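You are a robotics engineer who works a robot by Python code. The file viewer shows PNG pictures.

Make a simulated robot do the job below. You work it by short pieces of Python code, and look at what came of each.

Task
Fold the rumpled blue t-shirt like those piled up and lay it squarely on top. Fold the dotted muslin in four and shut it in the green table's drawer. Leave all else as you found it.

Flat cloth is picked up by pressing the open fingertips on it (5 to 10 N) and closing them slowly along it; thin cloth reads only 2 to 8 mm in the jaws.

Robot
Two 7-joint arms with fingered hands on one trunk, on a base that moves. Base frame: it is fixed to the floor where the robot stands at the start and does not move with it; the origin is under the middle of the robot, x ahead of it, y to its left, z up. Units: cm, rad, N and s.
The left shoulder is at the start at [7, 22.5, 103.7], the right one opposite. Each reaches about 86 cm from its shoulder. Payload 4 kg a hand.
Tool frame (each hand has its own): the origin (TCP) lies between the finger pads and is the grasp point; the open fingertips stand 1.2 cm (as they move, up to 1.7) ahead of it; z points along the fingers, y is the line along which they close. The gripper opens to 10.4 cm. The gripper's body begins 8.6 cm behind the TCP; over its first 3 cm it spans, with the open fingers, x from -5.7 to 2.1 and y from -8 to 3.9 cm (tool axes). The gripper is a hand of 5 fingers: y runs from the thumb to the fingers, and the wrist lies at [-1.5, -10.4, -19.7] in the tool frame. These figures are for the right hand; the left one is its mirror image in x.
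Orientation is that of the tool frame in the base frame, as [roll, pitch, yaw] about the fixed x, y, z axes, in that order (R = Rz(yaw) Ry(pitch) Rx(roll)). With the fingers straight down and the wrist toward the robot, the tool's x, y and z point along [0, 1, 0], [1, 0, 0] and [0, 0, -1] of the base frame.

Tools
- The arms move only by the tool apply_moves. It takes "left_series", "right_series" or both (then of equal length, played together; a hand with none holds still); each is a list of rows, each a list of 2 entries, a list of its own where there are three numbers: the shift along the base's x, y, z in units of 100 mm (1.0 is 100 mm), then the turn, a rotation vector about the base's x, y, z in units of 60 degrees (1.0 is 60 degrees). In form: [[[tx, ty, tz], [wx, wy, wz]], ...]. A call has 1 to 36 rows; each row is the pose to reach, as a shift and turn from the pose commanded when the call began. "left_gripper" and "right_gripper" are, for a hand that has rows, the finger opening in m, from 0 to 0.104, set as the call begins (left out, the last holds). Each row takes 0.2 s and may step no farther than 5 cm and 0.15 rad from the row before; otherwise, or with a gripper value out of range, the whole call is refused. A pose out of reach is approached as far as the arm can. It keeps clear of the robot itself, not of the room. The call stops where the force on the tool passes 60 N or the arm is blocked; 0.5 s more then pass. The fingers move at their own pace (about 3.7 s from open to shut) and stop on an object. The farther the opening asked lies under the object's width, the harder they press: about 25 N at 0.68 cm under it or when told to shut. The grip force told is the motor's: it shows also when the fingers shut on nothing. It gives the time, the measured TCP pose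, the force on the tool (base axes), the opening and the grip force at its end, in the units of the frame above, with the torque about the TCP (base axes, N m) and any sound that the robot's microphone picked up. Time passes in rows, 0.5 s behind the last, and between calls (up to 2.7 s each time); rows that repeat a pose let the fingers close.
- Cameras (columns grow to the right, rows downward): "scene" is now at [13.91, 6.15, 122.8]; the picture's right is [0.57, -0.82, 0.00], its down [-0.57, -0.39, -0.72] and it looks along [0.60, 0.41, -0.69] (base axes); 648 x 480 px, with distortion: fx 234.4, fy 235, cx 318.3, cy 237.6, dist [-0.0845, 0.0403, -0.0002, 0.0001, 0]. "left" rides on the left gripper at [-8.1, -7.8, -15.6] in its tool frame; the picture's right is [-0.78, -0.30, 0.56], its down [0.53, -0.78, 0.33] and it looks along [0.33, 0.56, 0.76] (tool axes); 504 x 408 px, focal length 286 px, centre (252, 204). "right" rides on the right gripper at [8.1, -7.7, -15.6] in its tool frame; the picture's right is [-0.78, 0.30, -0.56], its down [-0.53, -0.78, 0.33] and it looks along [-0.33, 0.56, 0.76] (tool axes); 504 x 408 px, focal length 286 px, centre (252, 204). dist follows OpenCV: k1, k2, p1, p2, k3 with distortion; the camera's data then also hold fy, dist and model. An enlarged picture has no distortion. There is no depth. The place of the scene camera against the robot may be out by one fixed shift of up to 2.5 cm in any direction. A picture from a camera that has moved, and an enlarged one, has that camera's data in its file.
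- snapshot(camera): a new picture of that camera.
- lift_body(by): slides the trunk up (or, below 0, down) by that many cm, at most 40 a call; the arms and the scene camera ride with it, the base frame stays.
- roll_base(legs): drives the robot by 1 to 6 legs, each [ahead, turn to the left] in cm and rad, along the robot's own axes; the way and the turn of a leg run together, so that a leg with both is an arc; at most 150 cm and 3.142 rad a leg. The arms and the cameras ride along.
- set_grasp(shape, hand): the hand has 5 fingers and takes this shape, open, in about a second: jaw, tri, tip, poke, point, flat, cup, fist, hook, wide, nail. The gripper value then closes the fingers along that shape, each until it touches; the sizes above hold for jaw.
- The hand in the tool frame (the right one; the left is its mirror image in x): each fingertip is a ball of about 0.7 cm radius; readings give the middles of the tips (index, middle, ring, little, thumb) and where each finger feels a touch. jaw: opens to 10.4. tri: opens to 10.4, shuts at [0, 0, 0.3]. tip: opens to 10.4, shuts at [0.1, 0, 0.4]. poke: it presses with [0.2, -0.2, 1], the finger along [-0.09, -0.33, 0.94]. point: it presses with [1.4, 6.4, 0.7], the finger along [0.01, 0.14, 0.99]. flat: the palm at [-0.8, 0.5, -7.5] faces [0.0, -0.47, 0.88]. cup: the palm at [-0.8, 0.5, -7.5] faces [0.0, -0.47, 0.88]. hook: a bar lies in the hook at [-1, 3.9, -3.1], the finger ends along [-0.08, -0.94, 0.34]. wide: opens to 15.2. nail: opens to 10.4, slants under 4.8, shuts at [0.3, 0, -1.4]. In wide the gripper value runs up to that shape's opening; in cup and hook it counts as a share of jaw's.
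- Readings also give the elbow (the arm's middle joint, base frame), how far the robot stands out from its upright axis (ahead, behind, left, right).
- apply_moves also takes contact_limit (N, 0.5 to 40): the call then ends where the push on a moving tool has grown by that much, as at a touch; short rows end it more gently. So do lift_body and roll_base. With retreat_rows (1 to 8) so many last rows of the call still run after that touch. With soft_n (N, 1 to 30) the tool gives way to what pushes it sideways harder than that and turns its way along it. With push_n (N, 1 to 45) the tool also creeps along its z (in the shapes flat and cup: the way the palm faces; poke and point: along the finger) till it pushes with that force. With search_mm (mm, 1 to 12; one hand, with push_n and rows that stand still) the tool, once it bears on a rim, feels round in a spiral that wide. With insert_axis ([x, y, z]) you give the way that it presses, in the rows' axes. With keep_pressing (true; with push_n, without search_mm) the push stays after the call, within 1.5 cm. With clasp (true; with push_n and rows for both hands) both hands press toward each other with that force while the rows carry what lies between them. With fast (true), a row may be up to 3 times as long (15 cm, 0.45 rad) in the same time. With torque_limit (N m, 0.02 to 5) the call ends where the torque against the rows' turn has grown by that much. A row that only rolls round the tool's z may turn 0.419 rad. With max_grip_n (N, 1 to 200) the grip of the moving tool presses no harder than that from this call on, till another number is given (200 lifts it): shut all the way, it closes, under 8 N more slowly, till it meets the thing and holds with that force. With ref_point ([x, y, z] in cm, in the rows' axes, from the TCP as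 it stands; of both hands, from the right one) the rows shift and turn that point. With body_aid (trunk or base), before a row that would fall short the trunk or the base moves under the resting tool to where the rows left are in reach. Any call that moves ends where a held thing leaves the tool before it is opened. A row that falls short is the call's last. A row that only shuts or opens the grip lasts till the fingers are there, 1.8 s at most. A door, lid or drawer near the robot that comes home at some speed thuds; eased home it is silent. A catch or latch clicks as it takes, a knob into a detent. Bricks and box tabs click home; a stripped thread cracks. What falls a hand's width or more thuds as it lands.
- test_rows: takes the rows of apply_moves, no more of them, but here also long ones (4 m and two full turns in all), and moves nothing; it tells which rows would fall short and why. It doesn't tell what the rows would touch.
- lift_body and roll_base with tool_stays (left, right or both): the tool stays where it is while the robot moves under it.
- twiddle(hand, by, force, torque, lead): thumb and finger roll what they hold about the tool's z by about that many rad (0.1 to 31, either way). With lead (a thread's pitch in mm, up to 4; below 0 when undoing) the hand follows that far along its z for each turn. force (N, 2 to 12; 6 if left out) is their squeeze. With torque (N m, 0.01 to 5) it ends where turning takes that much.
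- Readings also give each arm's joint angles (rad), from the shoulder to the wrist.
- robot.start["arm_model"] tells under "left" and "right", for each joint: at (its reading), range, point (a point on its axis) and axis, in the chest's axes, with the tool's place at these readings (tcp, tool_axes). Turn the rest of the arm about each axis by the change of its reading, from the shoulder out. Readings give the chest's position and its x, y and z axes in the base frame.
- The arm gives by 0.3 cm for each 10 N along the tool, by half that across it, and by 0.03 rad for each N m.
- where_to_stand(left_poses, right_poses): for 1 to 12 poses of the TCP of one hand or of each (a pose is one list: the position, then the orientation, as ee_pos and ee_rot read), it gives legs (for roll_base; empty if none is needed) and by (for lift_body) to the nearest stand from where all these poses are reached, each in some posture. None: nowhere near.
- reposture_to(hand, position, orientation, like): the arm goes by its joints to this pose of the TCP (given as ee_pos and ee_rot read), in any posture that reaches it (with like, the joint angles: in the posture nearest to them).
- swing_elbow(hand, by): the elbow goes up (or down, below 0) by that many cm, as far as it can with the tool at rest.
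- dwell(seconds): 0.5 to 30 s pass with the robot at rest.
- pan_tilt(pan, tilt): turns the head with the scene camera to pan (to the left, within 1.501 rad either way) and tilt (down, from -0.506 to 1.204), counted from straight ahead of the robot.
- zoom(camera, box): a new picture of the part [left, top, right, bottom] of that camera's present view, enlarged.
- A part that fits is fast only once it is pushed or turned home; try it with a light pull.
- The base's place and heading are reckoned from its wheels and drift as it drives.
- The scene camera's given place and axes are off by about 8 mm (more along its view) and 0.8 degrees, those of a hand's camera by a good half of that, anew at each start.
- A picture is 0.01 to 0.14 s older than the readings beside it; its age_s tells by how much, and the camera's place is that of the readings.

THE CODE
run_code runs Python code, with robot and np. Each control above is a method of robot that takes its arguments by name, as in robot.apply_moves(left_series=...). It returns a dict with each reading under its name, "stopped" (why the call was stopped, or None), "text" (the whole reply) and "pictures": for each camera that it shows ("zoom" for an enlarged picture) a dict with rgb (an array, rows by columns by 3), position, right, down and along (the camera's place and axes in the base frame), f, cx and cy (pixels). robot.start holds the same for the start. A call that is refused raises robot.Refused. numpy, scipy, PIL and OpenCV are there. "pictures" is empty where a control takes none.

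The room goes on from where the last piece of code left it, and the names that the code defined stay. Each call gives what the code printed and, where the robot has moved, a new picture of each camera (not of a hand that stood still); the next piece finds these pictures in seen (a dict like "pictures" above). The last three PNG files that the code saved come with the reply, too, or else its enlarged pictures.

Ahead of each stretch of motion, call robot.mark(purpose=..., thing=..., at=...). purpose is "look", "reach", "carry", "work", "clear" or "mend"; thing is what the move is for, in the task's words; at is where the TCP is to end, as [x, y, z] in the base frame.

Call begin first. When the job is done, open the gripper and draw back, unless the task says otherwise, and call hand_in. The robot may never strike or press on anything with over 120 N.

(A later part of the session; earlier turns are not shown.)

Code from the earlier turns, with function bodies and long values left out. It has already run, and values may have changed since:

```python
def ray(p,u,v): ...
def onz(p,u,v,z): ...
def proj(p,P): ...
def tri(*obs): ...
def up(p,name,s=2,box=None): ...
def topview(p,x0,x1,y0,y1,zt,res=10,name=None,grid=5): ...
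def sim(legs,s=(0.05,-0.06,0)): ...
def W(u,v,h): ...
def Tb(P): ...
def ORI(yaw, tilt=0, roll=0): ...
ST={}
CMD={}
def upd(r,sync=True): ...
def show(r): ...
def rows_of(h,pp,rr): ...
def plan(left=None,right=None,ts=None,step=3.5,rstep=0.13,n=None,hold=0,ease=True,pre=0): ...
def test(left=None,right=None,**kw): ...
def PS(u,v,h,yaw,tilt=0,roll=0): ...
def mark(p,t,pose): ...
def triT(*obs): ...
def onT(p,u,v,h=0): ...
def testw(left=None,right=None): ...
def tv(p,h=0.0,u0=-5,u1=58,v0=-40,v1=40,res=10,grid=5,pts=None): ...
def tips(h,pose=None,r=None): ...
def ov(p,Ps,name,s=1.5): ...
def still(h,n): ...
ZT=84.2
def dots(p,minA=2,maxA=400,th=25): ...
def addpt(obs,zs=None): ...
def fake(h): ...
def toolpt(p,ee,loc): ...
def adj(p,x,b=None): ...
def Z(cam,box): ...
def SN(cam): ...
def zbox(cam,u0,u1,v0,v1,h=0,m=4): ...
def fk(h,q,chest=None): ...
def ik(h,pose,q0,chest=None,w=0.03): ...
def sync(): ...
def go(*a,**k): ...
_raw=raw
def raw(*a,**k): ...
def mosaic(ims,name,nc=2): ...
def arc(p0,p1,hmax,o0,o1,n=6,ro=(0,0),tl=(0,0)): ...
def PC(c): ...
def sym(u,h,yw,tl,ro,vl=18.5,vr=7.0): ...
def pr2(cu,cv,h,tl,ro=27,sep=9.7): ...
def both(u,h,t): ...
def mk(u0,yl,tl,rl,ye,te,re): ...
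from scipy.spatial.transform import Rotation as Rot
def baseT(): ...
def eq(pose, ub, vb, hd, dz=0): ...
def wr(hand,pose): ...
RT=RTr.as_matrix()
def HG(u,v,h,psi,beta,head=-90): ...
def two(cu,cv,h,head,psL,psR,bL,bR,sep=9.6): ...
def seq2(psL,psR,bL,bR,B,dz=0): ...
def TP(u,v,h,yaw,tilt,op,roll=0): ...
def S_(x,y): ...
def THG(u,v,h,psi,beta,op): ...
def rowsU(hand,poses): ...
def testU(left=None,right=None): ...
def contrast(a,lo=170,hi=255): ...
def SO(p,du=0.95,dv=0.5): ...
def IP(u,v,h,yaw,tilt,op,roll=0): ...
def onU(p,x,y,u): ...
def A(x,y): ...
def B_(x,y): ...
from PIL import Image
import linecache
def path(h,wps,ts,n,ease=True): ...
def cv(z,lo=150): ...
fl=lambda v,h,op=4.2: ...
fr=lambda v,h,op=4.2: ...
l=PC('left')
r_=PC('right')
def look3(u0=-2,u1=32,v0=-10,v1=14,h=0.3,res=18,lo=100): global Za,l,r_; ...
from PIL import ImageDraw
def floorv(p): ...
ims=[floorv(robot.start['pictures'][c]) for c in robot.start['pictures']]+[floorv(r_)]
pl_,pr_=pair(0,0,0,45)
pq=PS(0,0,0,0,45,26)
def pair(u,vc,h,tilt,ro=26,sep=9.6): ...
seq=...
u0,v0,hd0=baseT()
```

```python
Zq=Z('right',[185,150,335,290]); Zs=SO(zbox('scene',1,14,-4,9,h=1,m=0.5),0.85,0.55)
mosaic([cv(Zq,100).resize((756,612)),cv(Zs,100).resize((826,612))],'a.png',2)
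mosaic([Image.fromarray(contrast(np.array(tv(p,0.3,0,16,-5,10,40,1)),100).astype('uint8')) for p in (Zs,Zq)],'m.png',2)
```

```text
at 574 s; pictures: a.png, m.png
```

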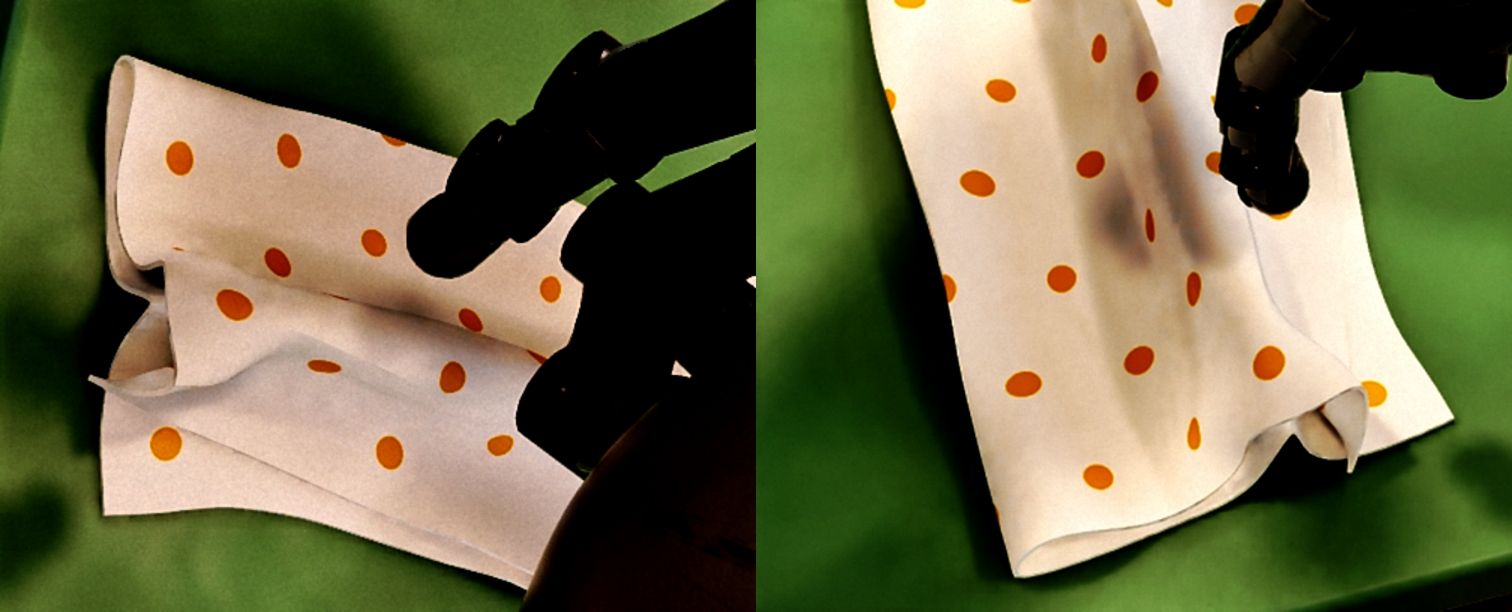

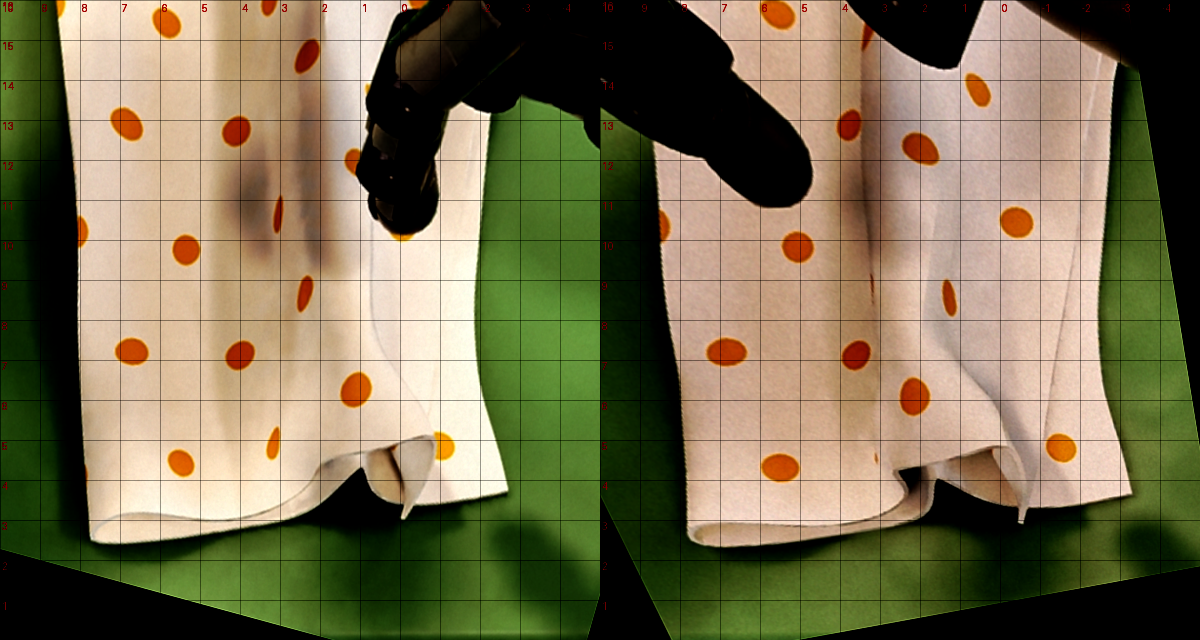

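```python
fl=lambda u,v,h: IP(u,v,h,0,-12,6.4,-32)
fr=lambda u,v,h: IP(u,v,h,0,-12,7.0,32)
mark('reach','dotted muslin: near end',fl(8,6.9,2.5))
r=robot.roll_base(legs=[[-12,0]]); upd(r); show(r); sync(); print(baseT())
L=[PS(7,10,7,-35,-6,-16),fl(8,7.6,4.5),fl(8,6.9,2.6)]
R=[PS(-1,-3.5,7.5,35,-5,18),fr(7.6,-1.4,4.5),fr(8,-0.6,2.6)]
testU(left=L,right=R)
r=go(left=L,right=R,ts=[2,4,4.8],n=16)
for hnd in ['left','right']:
    print(hnd,[np.round(Tb(p),2) for p in tips(hnd)[[0,4]]])
look3(-2,18,-8,12,res=22)
```

```text
t=575.6 stopped=None
 left: T[12.49  6.96  7.97] F[-0.4, -0.6, 0.7] w=6.6 g=0.0 q=[ 1.45  0.68 -1.77  1.45  1.66 -0.64 -0.38] elb=[-6.7  41.88 36.9 ]
 right: T[-6.54 -1.02  8.45] F[0.4, -0.6, 0.9] w=7.28 g=0.1 q=[ 0.8   0.44 -0.95  1.73 -1.79  1.29  2.56] elb=[-30.96 -31.21  20.2 ]
(np.float64(-50.02054620857695), np.float64(10.455302817021522), np.float64(-15.52715624804531))
every row is in reach
t=581.4 stopped=None
 left: T[4.16 7.11 3.77] F[-0.3, -1.5, 1.5] w=6.6 g=0.1 q=[ 1.16  0.84 -1.66  1.87  0.65 -0.78  1.89] elb=[-10.77  47.31  31.1 ]
 right: T[ 3.93 -0.74  3.8 ] F[0.2, 0.0, 1.1] w=7.28 g=0.0 q=[ 1.76  0.14 -2.55  1.47  0.04  0.01  2.96] elb=[-19.05 -24.94  45.1 ]
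  > left joints allow a turn about the tool's z of: [6.283, -2.618]
  > right joints allow a turn about the tool's z of: [0.0, -1.571]
left [array([7.87, 6.87, 2.63]), array([0.27, 6.9 , 4.35])]
right [array([ 7.95, -0.47,  2.66]), array([-0.39, -0.59,  4.43])]
at 581 s; pictures: scene, right, left, m.png, s.png
```

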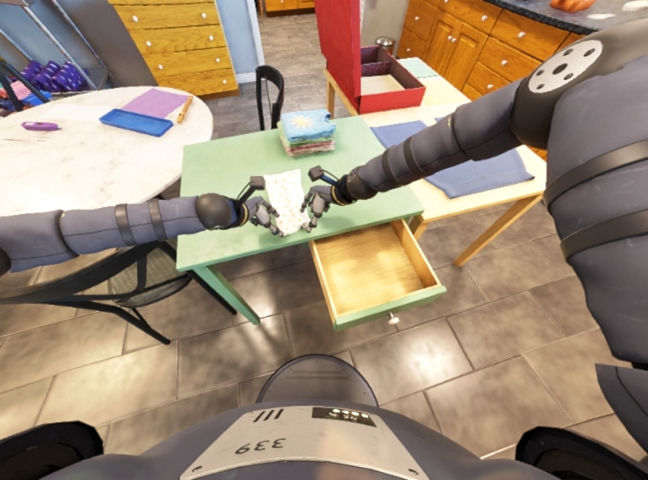

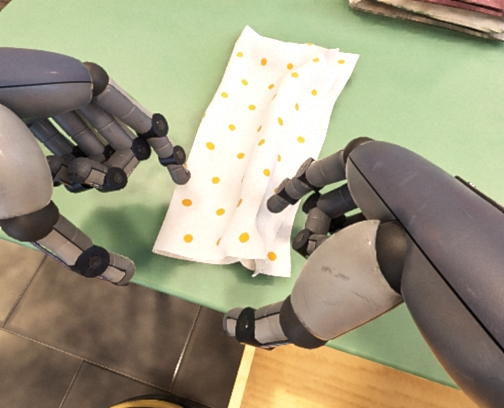

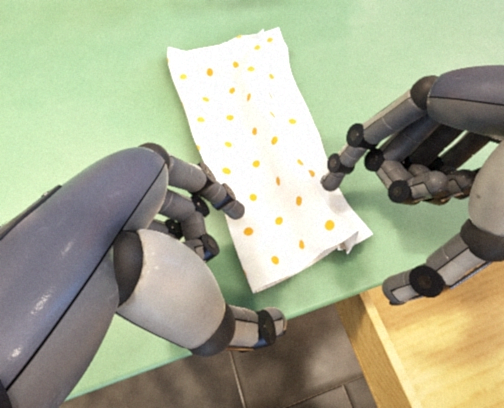

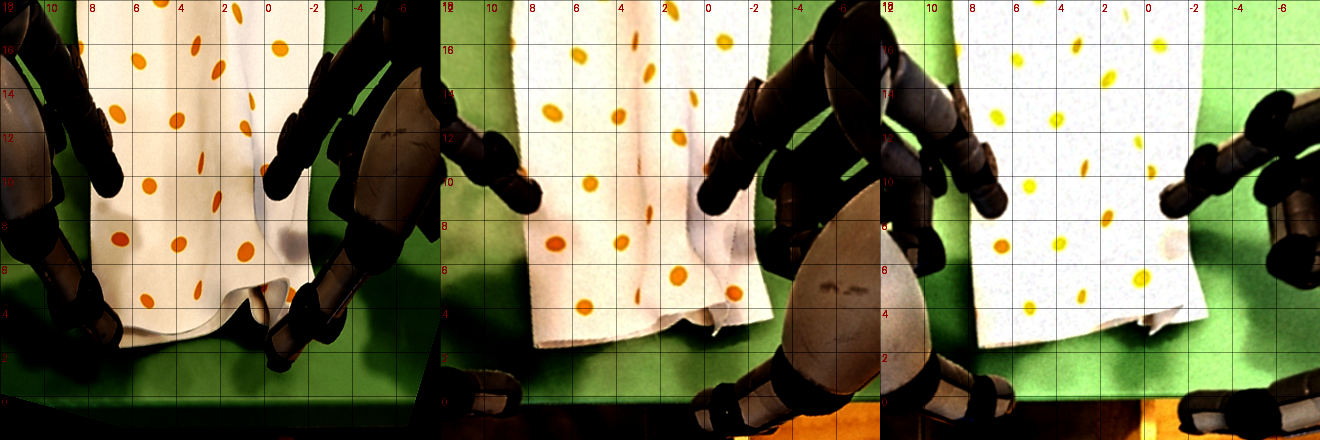

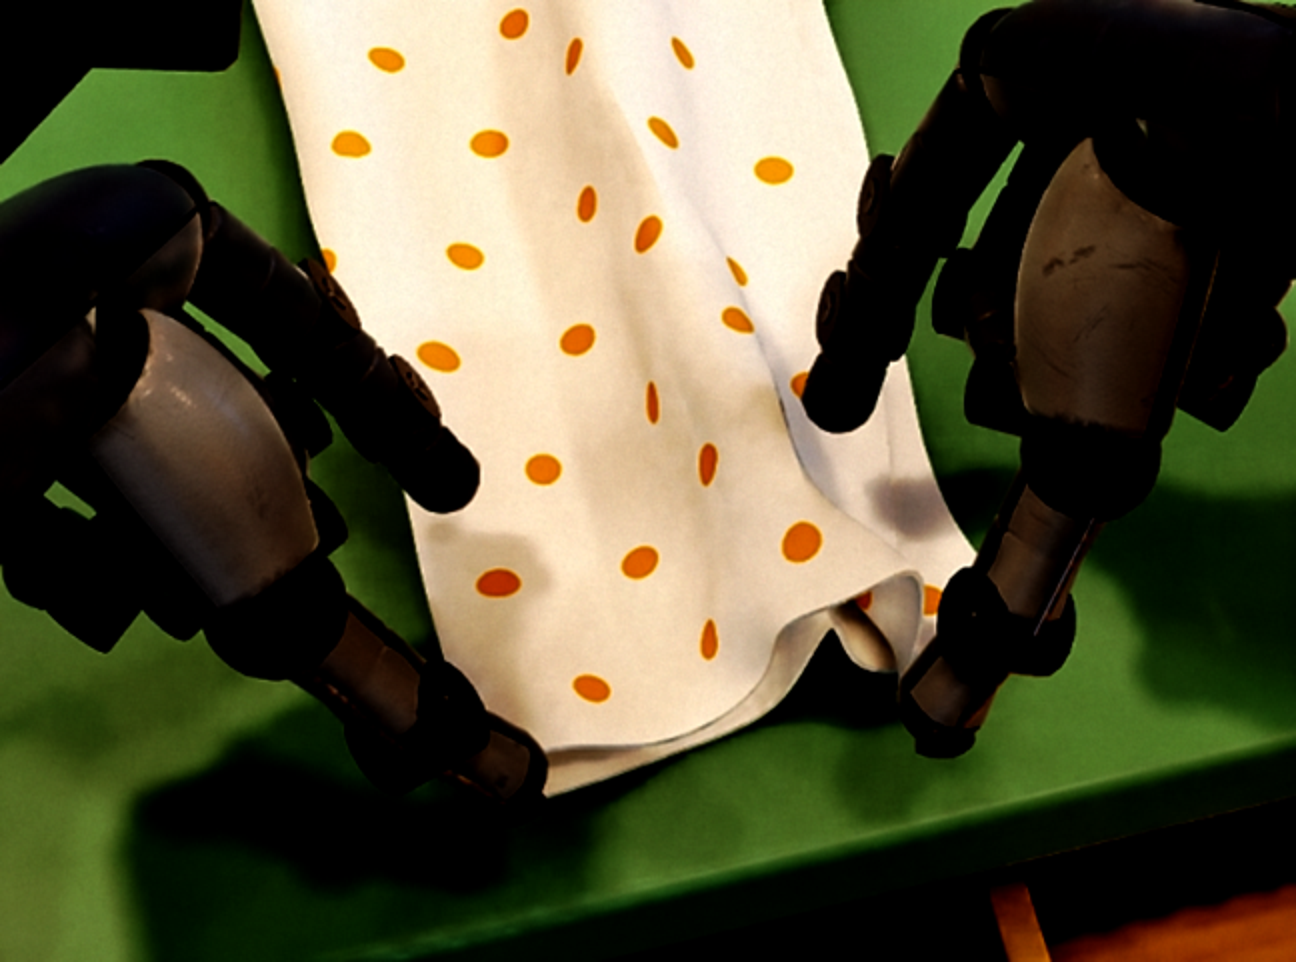

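```python
print([ (j['range']) for j in robot.start['arm_model']['right']['joints']] if isinstance(robot.start['arm_model']['right'],dict) and 'joints' in robot.start['arm_model']['right'] else robot.start['arm_model']['right'])
r=robot.swing_elbow(hand='right',by=-20); upd(r); show(r); sync()
```

```text
{'at': [1.99352, 0.16912, -1.5591, 1.93417, -1.78442, 1.62246, -1.38213], 'range': [[-1.15192, 2.96706], [-0.40143, 2.56563], [-2.56563, 2.56563], [0.03491, 2.51327], [-2.86234, 2.86234], [-2.00713, 2.00713], [-3.00197, 3.00197]], 'point': [[6.99, -15.52, 0.0], [6.99, -22.52, 0.0], [15.88, -24.19, 4.01], [36.95, -26.11, 13.51], [36.94, -15.99, 13.64], [33.14, 4.69, 12.18], [36.44, 4.7, 7.79]], 'axis': [[0.0, -1.0, -0.0002], [0.4104, 0.0002, -0.9119], [0.8989, -0.1685, 0.4045], [-0.4122, -0.0116, 0.911], [-0.1804, 0.9812, -0.0691], [-0.7854, -0.186, -0.5904], [0.6007, 0.0014, -0.7995]], 'slides': [False, False, False, False, False, False, False], 'tcp': [43.56, 6.23, -7.55], 'tool_axes': [[0.0005, 1.0, 0.0022], [1.0, -0.0005, -0.0014], [-0.0014, 0.0022, -1.0]]}
t=581.8 stopped=None
 left: T[4.17 7.1  3.76] F[-0.3, -1.5, 1.5] w=6.6 g=0.1 q=[ 1.16  0.84 -1.66  1.87  0.65 -0.78  1.89] elb=[-10.67  47.3   31.1 ]
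 right: T[ 3.92 -0.77  3.81] F[0.2, -0.1, 1.1] w=7.28 g=0.1 q=[ 1.76  0.14 -2.55  1.47  0.04  0.01  2.96] elb=[-19.05 -24.94  45.1 ]
  > right hand out of reach, approached as far as the arm can: row 1
at 582 s; pictures: scene
```

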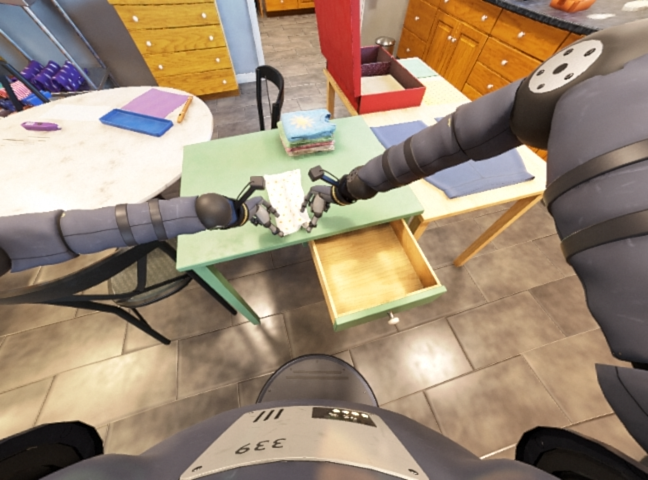

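```python
from scipy.optimize import least_squares
AM=robot.start['arm_model']
def FK(hand,q):
    m=AM[hand]; Rm=np.eye(3); t=np.zeros(3); pts=[]
    for i in range(7):
        p=np.array(m['point'][i]); a=np.array(m['axis'][i]); a=a/np.linalg.norm(a)
        pts.append(Rm@p+t)
        Ri=Rot.from_rotvec(a*(q[i]-m['at'][i])).as_matrix()
        t=Rm@(p-Ri@p)+t; Rm=Rm@Ri
    P=Rm@np.array(m['tcp'])+t; A=Rm@np.array(m['tool_axes']).T
    C=np.array(ST['chest axes']).T; c=np.array(ST['chest position'])
    return C@P+c,Rot.from_matrix(C@A),[C@p+c for p in pts]
q0=np.array(ST['right_joint angles'])
P,Rr,pts=FK('right',q0); print(Tb(P),Tb(CMD['right'][0]),(Rr*CMD['right'][1].inv()).magnitude(),Tb(pts[3]))
def IK(hand,pose,qs,eh):
    lo,hi=np.array(AM[hand]['range']).T
    def f(q):
        P,Rr,pts=FK(hand,q)
        return np.r_[P-pose[0],30*(Rr*pose[1].inv()).as_rotvec(),0.3*(Tb(pts[3])[2]-eh)]
    s=least_squares(f,np.clip(qs,lo+.02,hi-.02),bounds=(lo+.01,hi-.01)); return s.x,s.cost
for tgt,nm in [(fr(8,-0.6,2.6),'same'),(fr(6,-3.5,6),'up')]:
  for eh in [40,34,28,22]:
    q,c=IK('right',tgt,[1.1,0.4,-1.5,1.45,0.8,-0.6,1.9],eh)
    tr=np.array([Tb(FK('right',q0+(q-q0)*s)[0]) for s in np.linspace(0,1,11)])
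    print(nm,eh,np.round(q,2),round(c,3),'tool range',tr.min(0).round(1),tr.max(0).round(1))
```

```text
[ 3.92 -0.82  3.82] [ 3.92 -0.77  3.81] 0.002983819592260859 [-19.02 -24.99  45.1 ]
same 40 [ 1.59  0.31 -2.23  1.46  1.48 -0.27  1.26] 0.0 tool range [ 3.9 -0.9  3.8] [ 5.8 -0.3  4.4]
same 34 [ 1.37  0.42 -1.88  1.46  1.32 -0.51  1.15] 0.0 tool range [ 3.9 -0.8  3.8] [6.9 1.3 4.8]
same 28 [ 1.14  0.45 -1.53  1.46  1.18 -0.72  1.02] 0.0 tool range [ 3.9 -0.8  3.8] [7.6 4.  5.3]
same 22 [ 0.9   0.4  -1.17  1.46  1.03 -0.93  0.88] 0.0 tool range [ 3.9 -0.8  3.8] [8.3 7.8 6.6]
up 40 [ 1.58  0.49 -2.08  1.61  1.42 -0.41  1.2 ] 0.0 tool range [ 2.  -3.7  3.8] [ 5.6 -0.5  7.2]
up 34 [ 1.35  0.56 -1.75  1.61  1.3  -0.62  1.11] 0.0 tool range [ 2.  -3.7  3.8] [6.3 1.1 7.2]
up 28 [ 1.11  0.56 -1.41  1.61  1.18 -0.83  1.  ] 0.0 tool range [ 2.  -3.7  3.8] [6.8 3.9 7.2]
up 22 [ 0.86  0.49 -1.06  1.61  1.04 -1.04  0.87] 0.0 tool range [ 2.  -3.7  3.8] [7.2 7.8 8. ]
at 582 s; pictures: none, as the robot has not moved
```

```python
tgt=fr(7.5,-2.2,4.2)
q,c=IK('right',tgt,[1.1,0.4,-1.5,1.45,0.8,-0.6,1.9],35)
tr=np.array([Tb(FK('right',q0+(q-q0)*s)[0]) for s in np.linspace(0,1,11)]); print(q,tr.min(0),tr.max(0))
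mark('reach','dotted muslin: near end',tgt)
r=robot.reposture_to(hand='right',position=[float(x) for x in tgt[0]],orientation=[float(x) for x in tgt[1].as_euler('xyz')],like=[float(x) for x in q]); upd(r); show(r); sync()
```

```text
[ 1.4   0.47 -1.87  1.51  1.35 -0.52  1.12] [ 3.45 -2.39  3.82] [6.81 0.79 5.37]
t=584.6 stopped=None
 left: T[4.17 7.09 3.76] F[0.2, -1.2, 0.8] w=6.6 g=0.2 q=[ 1.16  0.84 -1.66  1.87  0.65 -0.78  1.89] elb=[-10.67  47.3   31.1 ]
 right: T[ 3.45 -2.35  5.34] F[-0.1, -0.6, -0.3] w=7.28 g=0.2 q=[ 1.36  0.48 -1.81  1.51  1.33 -0.57  1.1 ] elb=[-24.89 -33.9   33.8 ]
at 585 s; pictures: scene, right
```

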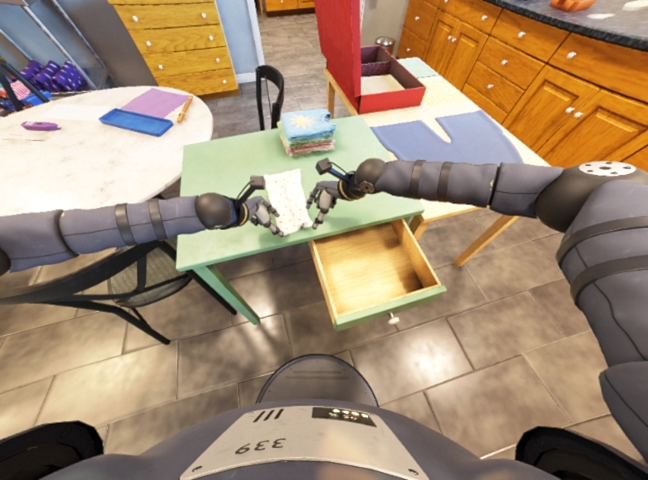

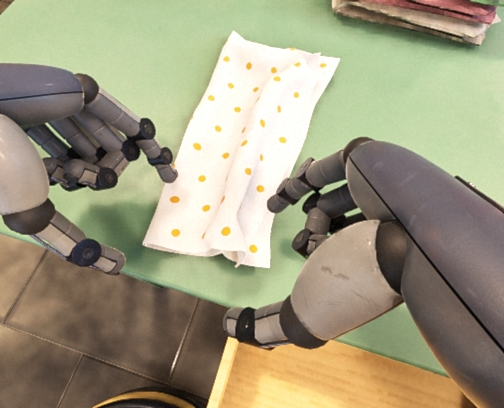

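```python
mark('reach','dotted muslin: near end',fl(7.8,6.8,0.62))
r=go(left=[fl(7.9,6.8,2.2),fl(7.9,6.8,0.62)],right=[fr(7.9,-0.65,2.2),fr(7.9,-0.65,0.62)],ts=[1.2,2.4],n=7,hold=2)
for hnd in ['left','right']:
    print(hnd,[np.round(Tb(p),2) for p in tips(hnd)[[0,4]]])
Zq=Z('right',[150,120,350,320]); Zl=Z('left',[190,130,390,330])
mosaic([cv(Zl,60).resize((700,612)),cv(Zq,60).resize((700,612))],'a.png',2)
```

```text
t=586.7 stopped=None
 left: T[4.09 7.01 1.8 ] F[0.6, -0.8, 3.0] w=6.61 g=0.1 q=[ 1.12  0.82 -1.66  1.83  0.62 -0.76  1.9 ] elb=[-10.84  46.82  30.  ]
 right: T[ 3.88 -0.88  1.96] F[0.1, -1.6, 3.4] w=7.24 g=0.0 q=[ 1.29  0.42 -1.81  1.44  1.25 -0.53  1.13] elb=[-24.12 -32.09  31.6 ]
  > left joints allow a turn about the tool's z of: [6.283, -2.269]
  > right joints allow a turn about the tool's z of: [1.92, -0.175]
  left_touch: [[0.46, 4.3, 1.08], None, None, None, None]
left [array([7.8 , 6.77, 0.65]), array([0.21, 6.8 , 2.39])]
right [array([ 7.91, -0.66,  0.83]), array([-0.43, -0.7 ,  2.58])]
at 587 s; pictures: scene, right, left, a.png
```

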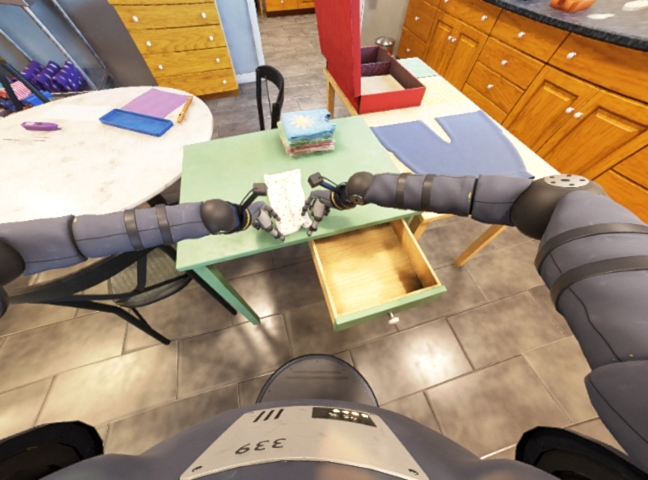

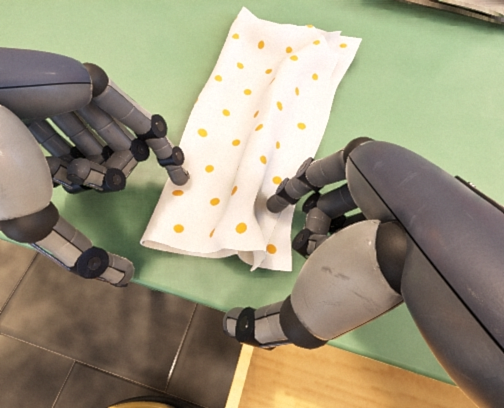

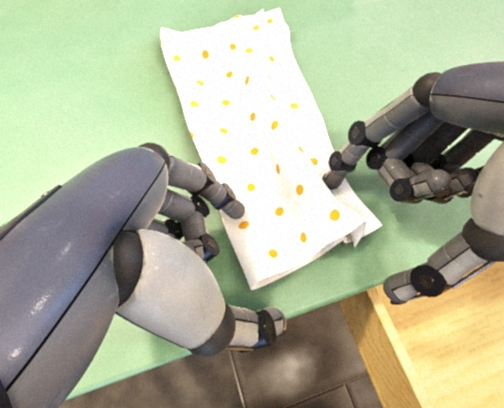

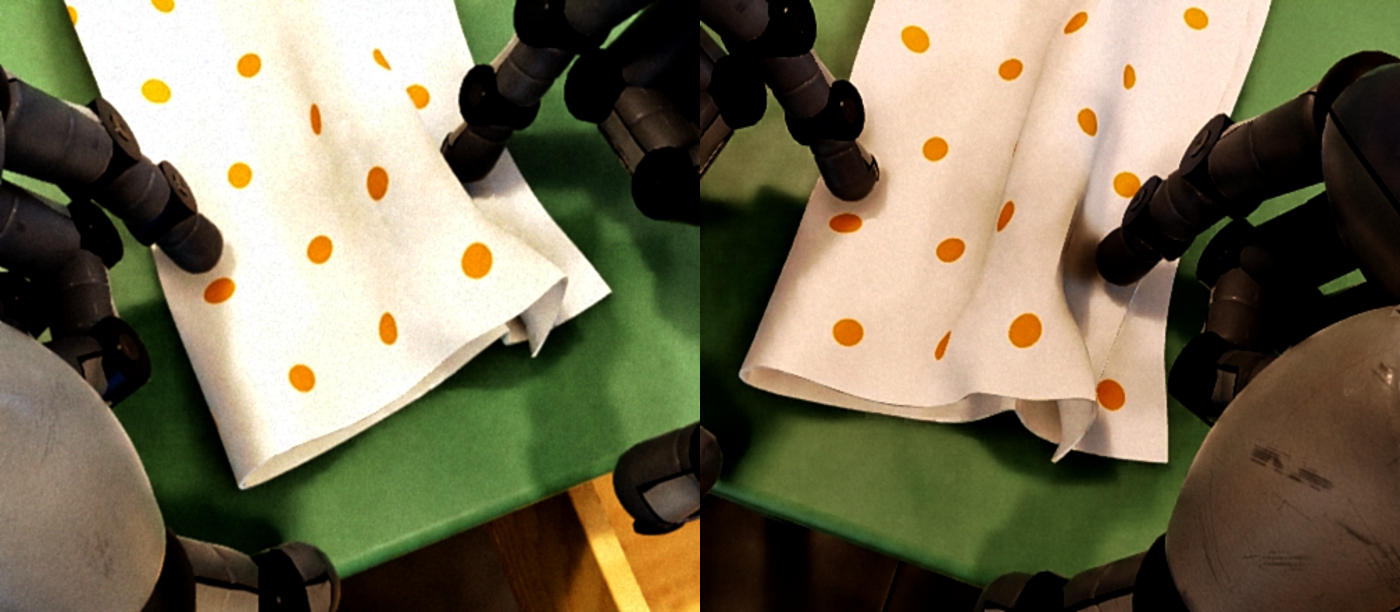

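```python
L=[fl(7.0,7.0,0.6),fl(4.0,7.7,0.6),fl(1.5,7.9,0.6)]
R=[fr(7.0,-1.1,0.62),fr(4.0,-2.6,0.62),fr(1.5,-3.2,0.62)]
mark('work','dotted muslin: draw it over the table edge',L[-1])
r=go(left=L,right=R,ts=[1,3.5,5.5],n=12)
for hnd in ['left','right']:
    print(hnd,[np.round(Tb(p),2) for p in tips(hnd)[[0,4]]])
look3(-8,26,-8,14,res=18,lo=80)
Zq=Z('right',[110,130,350,330]); Zl=Z('left',[190,130,430,330])
mosaic([cv(Zl,60).resize((740,612)),cv(Zq,60).resize((740,612))],'a.png',2)
```

```text
t=589.6 stopped=None
 left: T[-2.21  8.03  1.78] F[-0.5, -0.3, 3.4] w=6.68 g=0.1 q=[ 1.02  0.9  -1.65  2.04  0.43 -0.85  2.04] elb=[-12.83  49.13  29.1 ]
 right: T[-2.42 -3.31  1.95] F[1.1, 0.1, 5.3] w=7.28 g=0.0 q=[ 1.26  0.61 -1.82  1.7   1.05 -0.53  1.28] elb=[-28.31 -36.64  31.7 ]
  > left joints allow a turn about the tool's z of: [6.283, -1.92]
  > right joints allow a turn about the tool's z of: [2.793, -0.175]
  left_touch: [[0.48, 4.18, 1.12], None, None, None, None]
left [array([1.51, 7.77, 0.64]), array([-6.09,  7.83,  2.37])]
right [array([ 1.61, -3.04,  0.82]), array([-6.73, -3.17,  2.57])]
at 590 s; pictures: scene, right, left, m.png, s.png, a.png
```

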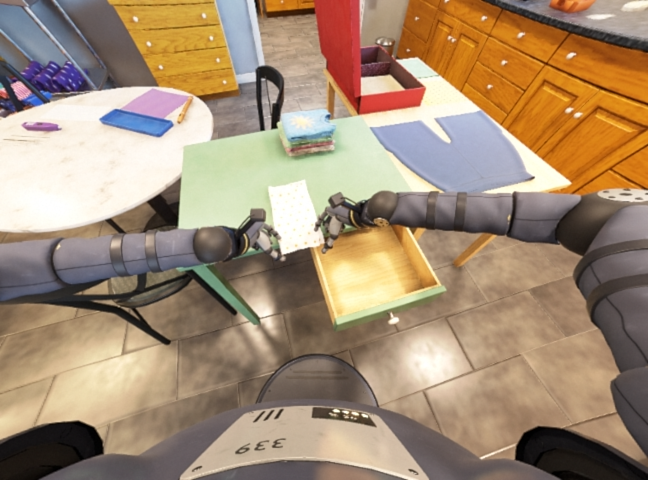

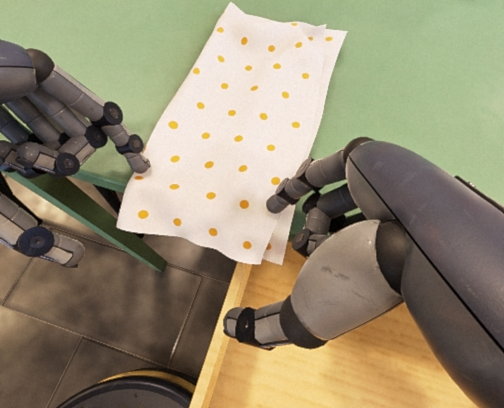

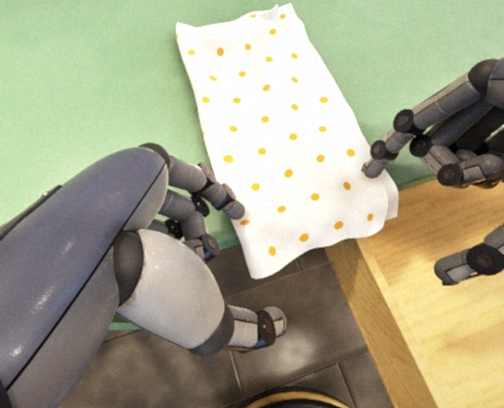

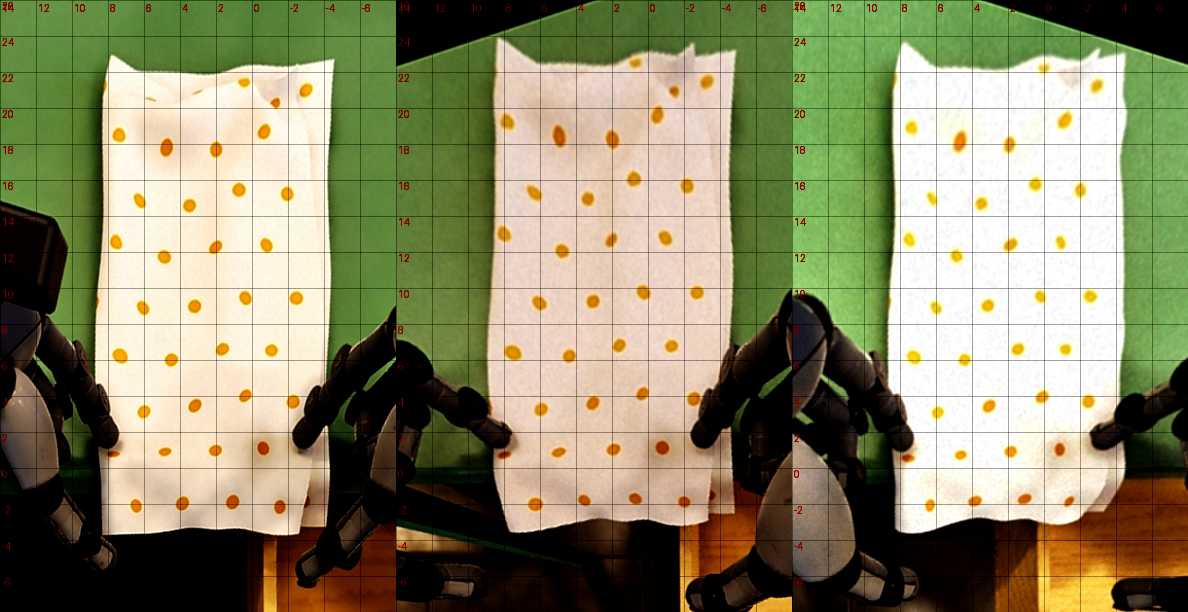

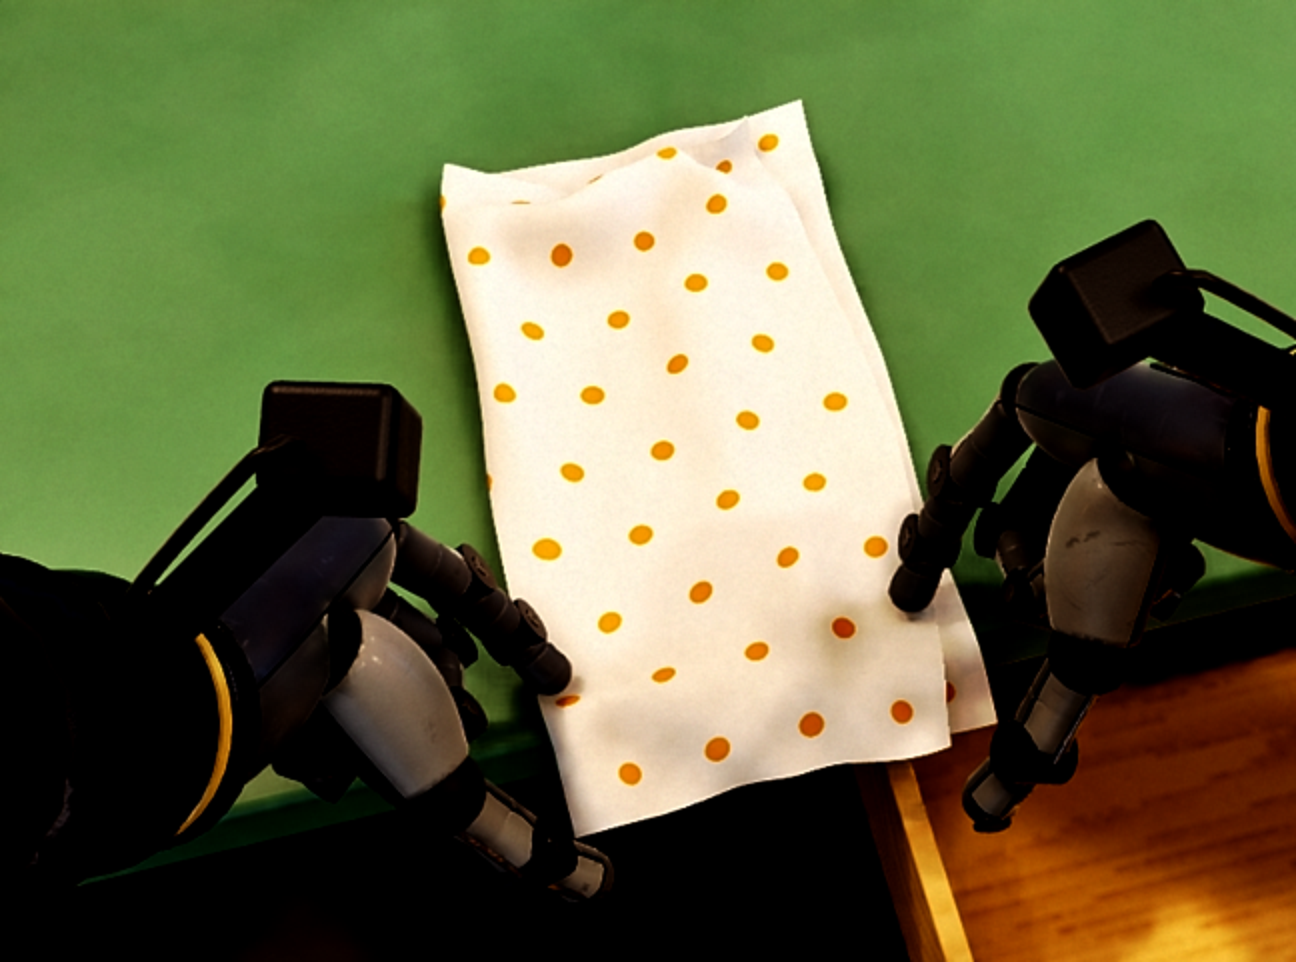

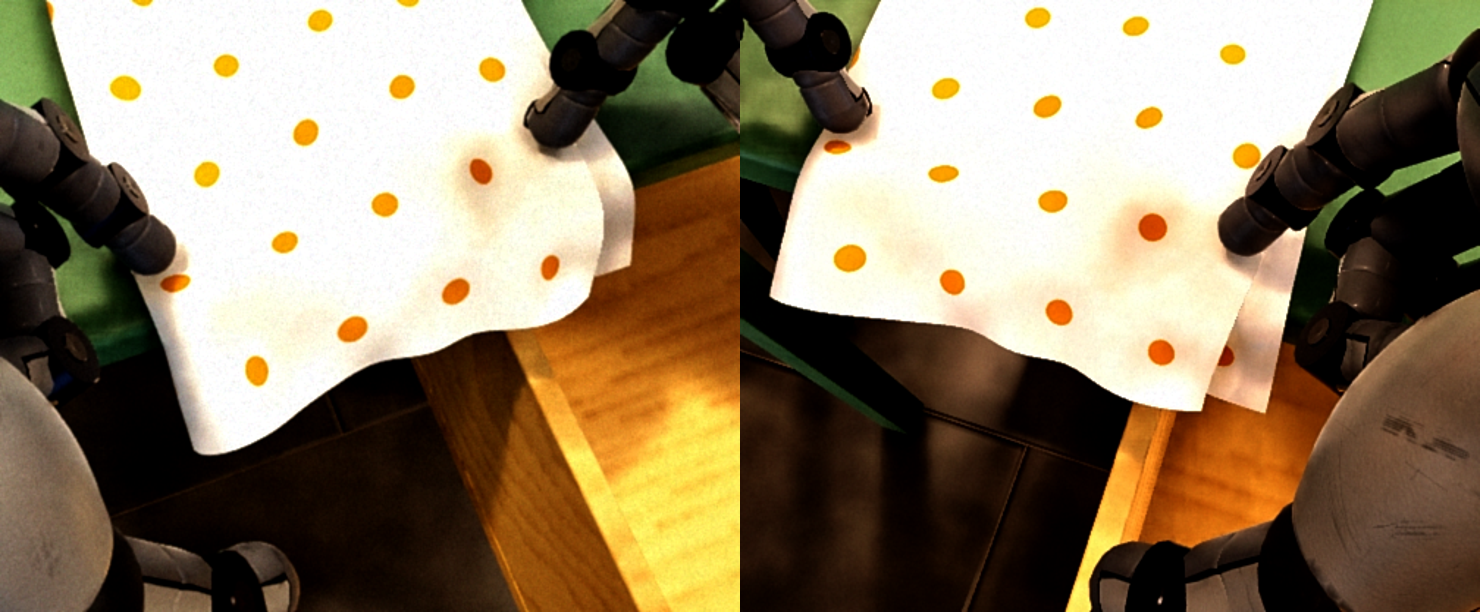

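```python
print(Zl['rgb'].shape,Zq['rgb'].shape)
sx,sy=Zl['rgb'].shape[1]/740,Zl['rgb'].shape[0]/612
def tq(a,b): return triT((Zl,a[0]*sx,a[1]*sy),(Zq,(b[0]-740)*sx,b[1]*sy))
for nm,a,b in [('fold corner',(200,452),(771,298)),('top corner',(590,297),(1201,410)),('bottom corner',(632,264),(1267,411)),('d1',(257,371),(850,258)),('d2',(352,329),(952,282)),('d3',(455,291),(1058,312)),('d4',(550,267),(1161,352)),('r2a',(175,283),(837,147)),('r2b',(284,242),(943,173)),('r2c',(385,204),(1053,201)),('r2d',(481,171),(1152,227))]:
    print(nm,tq(a,b))
print('table edge',onT(l,200,250,0),onT(l,420,185,0),onT(r_,100,183,0),onT(r_,470,330,0))
a=tv(r_,0,-6,6,-12,16,30,1); b=tv(l,0,-6,6,-12,16,30,1)
mosaic([a,b],'m.png',1)
```

```text
(408, 504, 3) (408, 504, 3)
fold corner (array([-3.39,  8.09, -0.57]), [0.05, 0.05])
top corner (array([-2.46, -3.32, -2.04]), [0.01, 0.01])
bottom corner (array([-1.92, -5.  , -2.23]), [0.02, 0.02])
d1 (array([-2.05,  6.28,  0.14]), [0.05, 0.05])
d2 (array([-1.73,  3.67, -0.2 ]), [0.03, 0.03])
d3 (array([-1.6 ,  0.82, -0.3 ]), [0.02, 0.02])
d4 (array([-1.66, -1.96, -0.7 ]), [0.01, 0.01])
r2a (array([0.37, 7.56, 0.91]), [0.08, 0.08])
r2b (array([0.6 , 4.71, 0.76]), [0.07, 0.07])
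r2c (array([0.9 , 1.84, 0.38]), [0.06, 0.06])
r2d (array([ 0.99, -0.84,  0.44]), [0.06, 0.06])
table edge [-0.42 11.16 -0.  ] [-0.57 -6.57 -0.  ] [-0.58 10.87 -0.  ] [ -2.81 -17.91  -0.  ]
at 590 s; pictures: m.png
```

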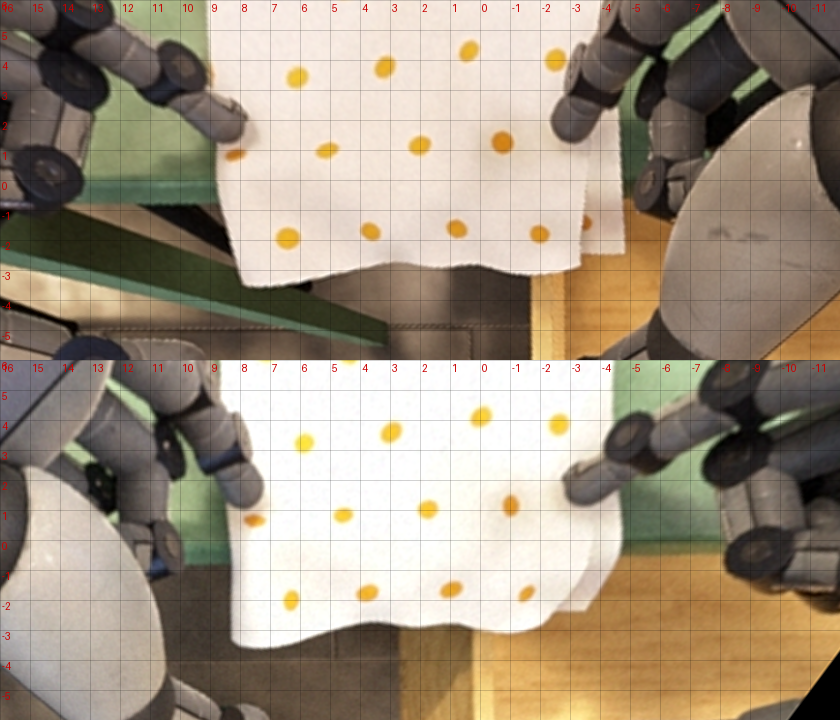

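```python
tl=lambda u,v,h,op=4.0,t=45: TP(u,v,h,0,t,op,-26)
tr_=lambda u,v,h,op=4.0,t=45: TP(u,v,h,0,t,op,26)
L=[fl(1.5,7.9,2.6),PS(-4,8.6,4.2,0,15,-29),tl(-5.6,9.0,0.2,t=38),tl(-5.2,9.0,-1.9)]
R=[fr(1.5,-3.1,2.6),PS(-4,-2,4.2,0,15,29),tr_(-5.6,0.2,0.2,t=38),tr_(-5.0,0.8,-2.0)]
testU(left=L+[tl(-1.3,6.9,-1.2)],right=R+[tr_(-1.3,-2,-1.2)])
mark('reach','dotted muslin: overhanging end',L[-1])
r=go(left=L,right=R,ts=[1,3,4.8,6],n=17,lg=4.0,rg=4.0)
for hnd in ['left','right']:
    print(hnd,[np.round(Tb(p),2) for p in tips(hnd)[[0,4]]])
    print(' wrist',Tb(FK(hnd,ST[hnd+'_joint angles'])[2][5]))
Zq=Z('right',[110,150,350,350]); Zl=Z('left',[190,150,430,350])
mosaic([cv(Zl,30).resize((740,612)),cv(Zq,30).resize((740,612))],'a.png',2)
```

```text
every row is in reach
t=593.5 stopped=None
 left: T[-3.52  9.18  0.06] F[-3.4, 1.2, 0.7] w=3.84 g=0.0 q=[ 0.66  0.72 -1.83  1.91 -1.02 -1.43  2.33] elb=[-17.23  45.92  19.6 ]
 right: T[-3.47  0.62 -0.03] F[-0.4, -2.3, 2.6] w=4.08 g=0.0 q=[ 0.32  0.55 -1.19  1.73 -1.27 -0.47  2.17] elb=[-44.   -30.54  13.2 ]
  > left joints allow a turn about the tool's z of: [2.269, -2.618]
  > right joints allow a turn about the tool's z of: [2.094, -2.443]
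left [array([-1.35,  9.02,  1.74]), array([-5.26,  9.08, -2.04])]
 wrist [-22.91  19.26   4.85]
right [array([-1.27,  0.75,  1.59]), array([-5.32,  0.84, -2.18])]
 wrist [-22.88  -9.36   4.94]
at 593 s; pictures: scene, right, left, a.png
```

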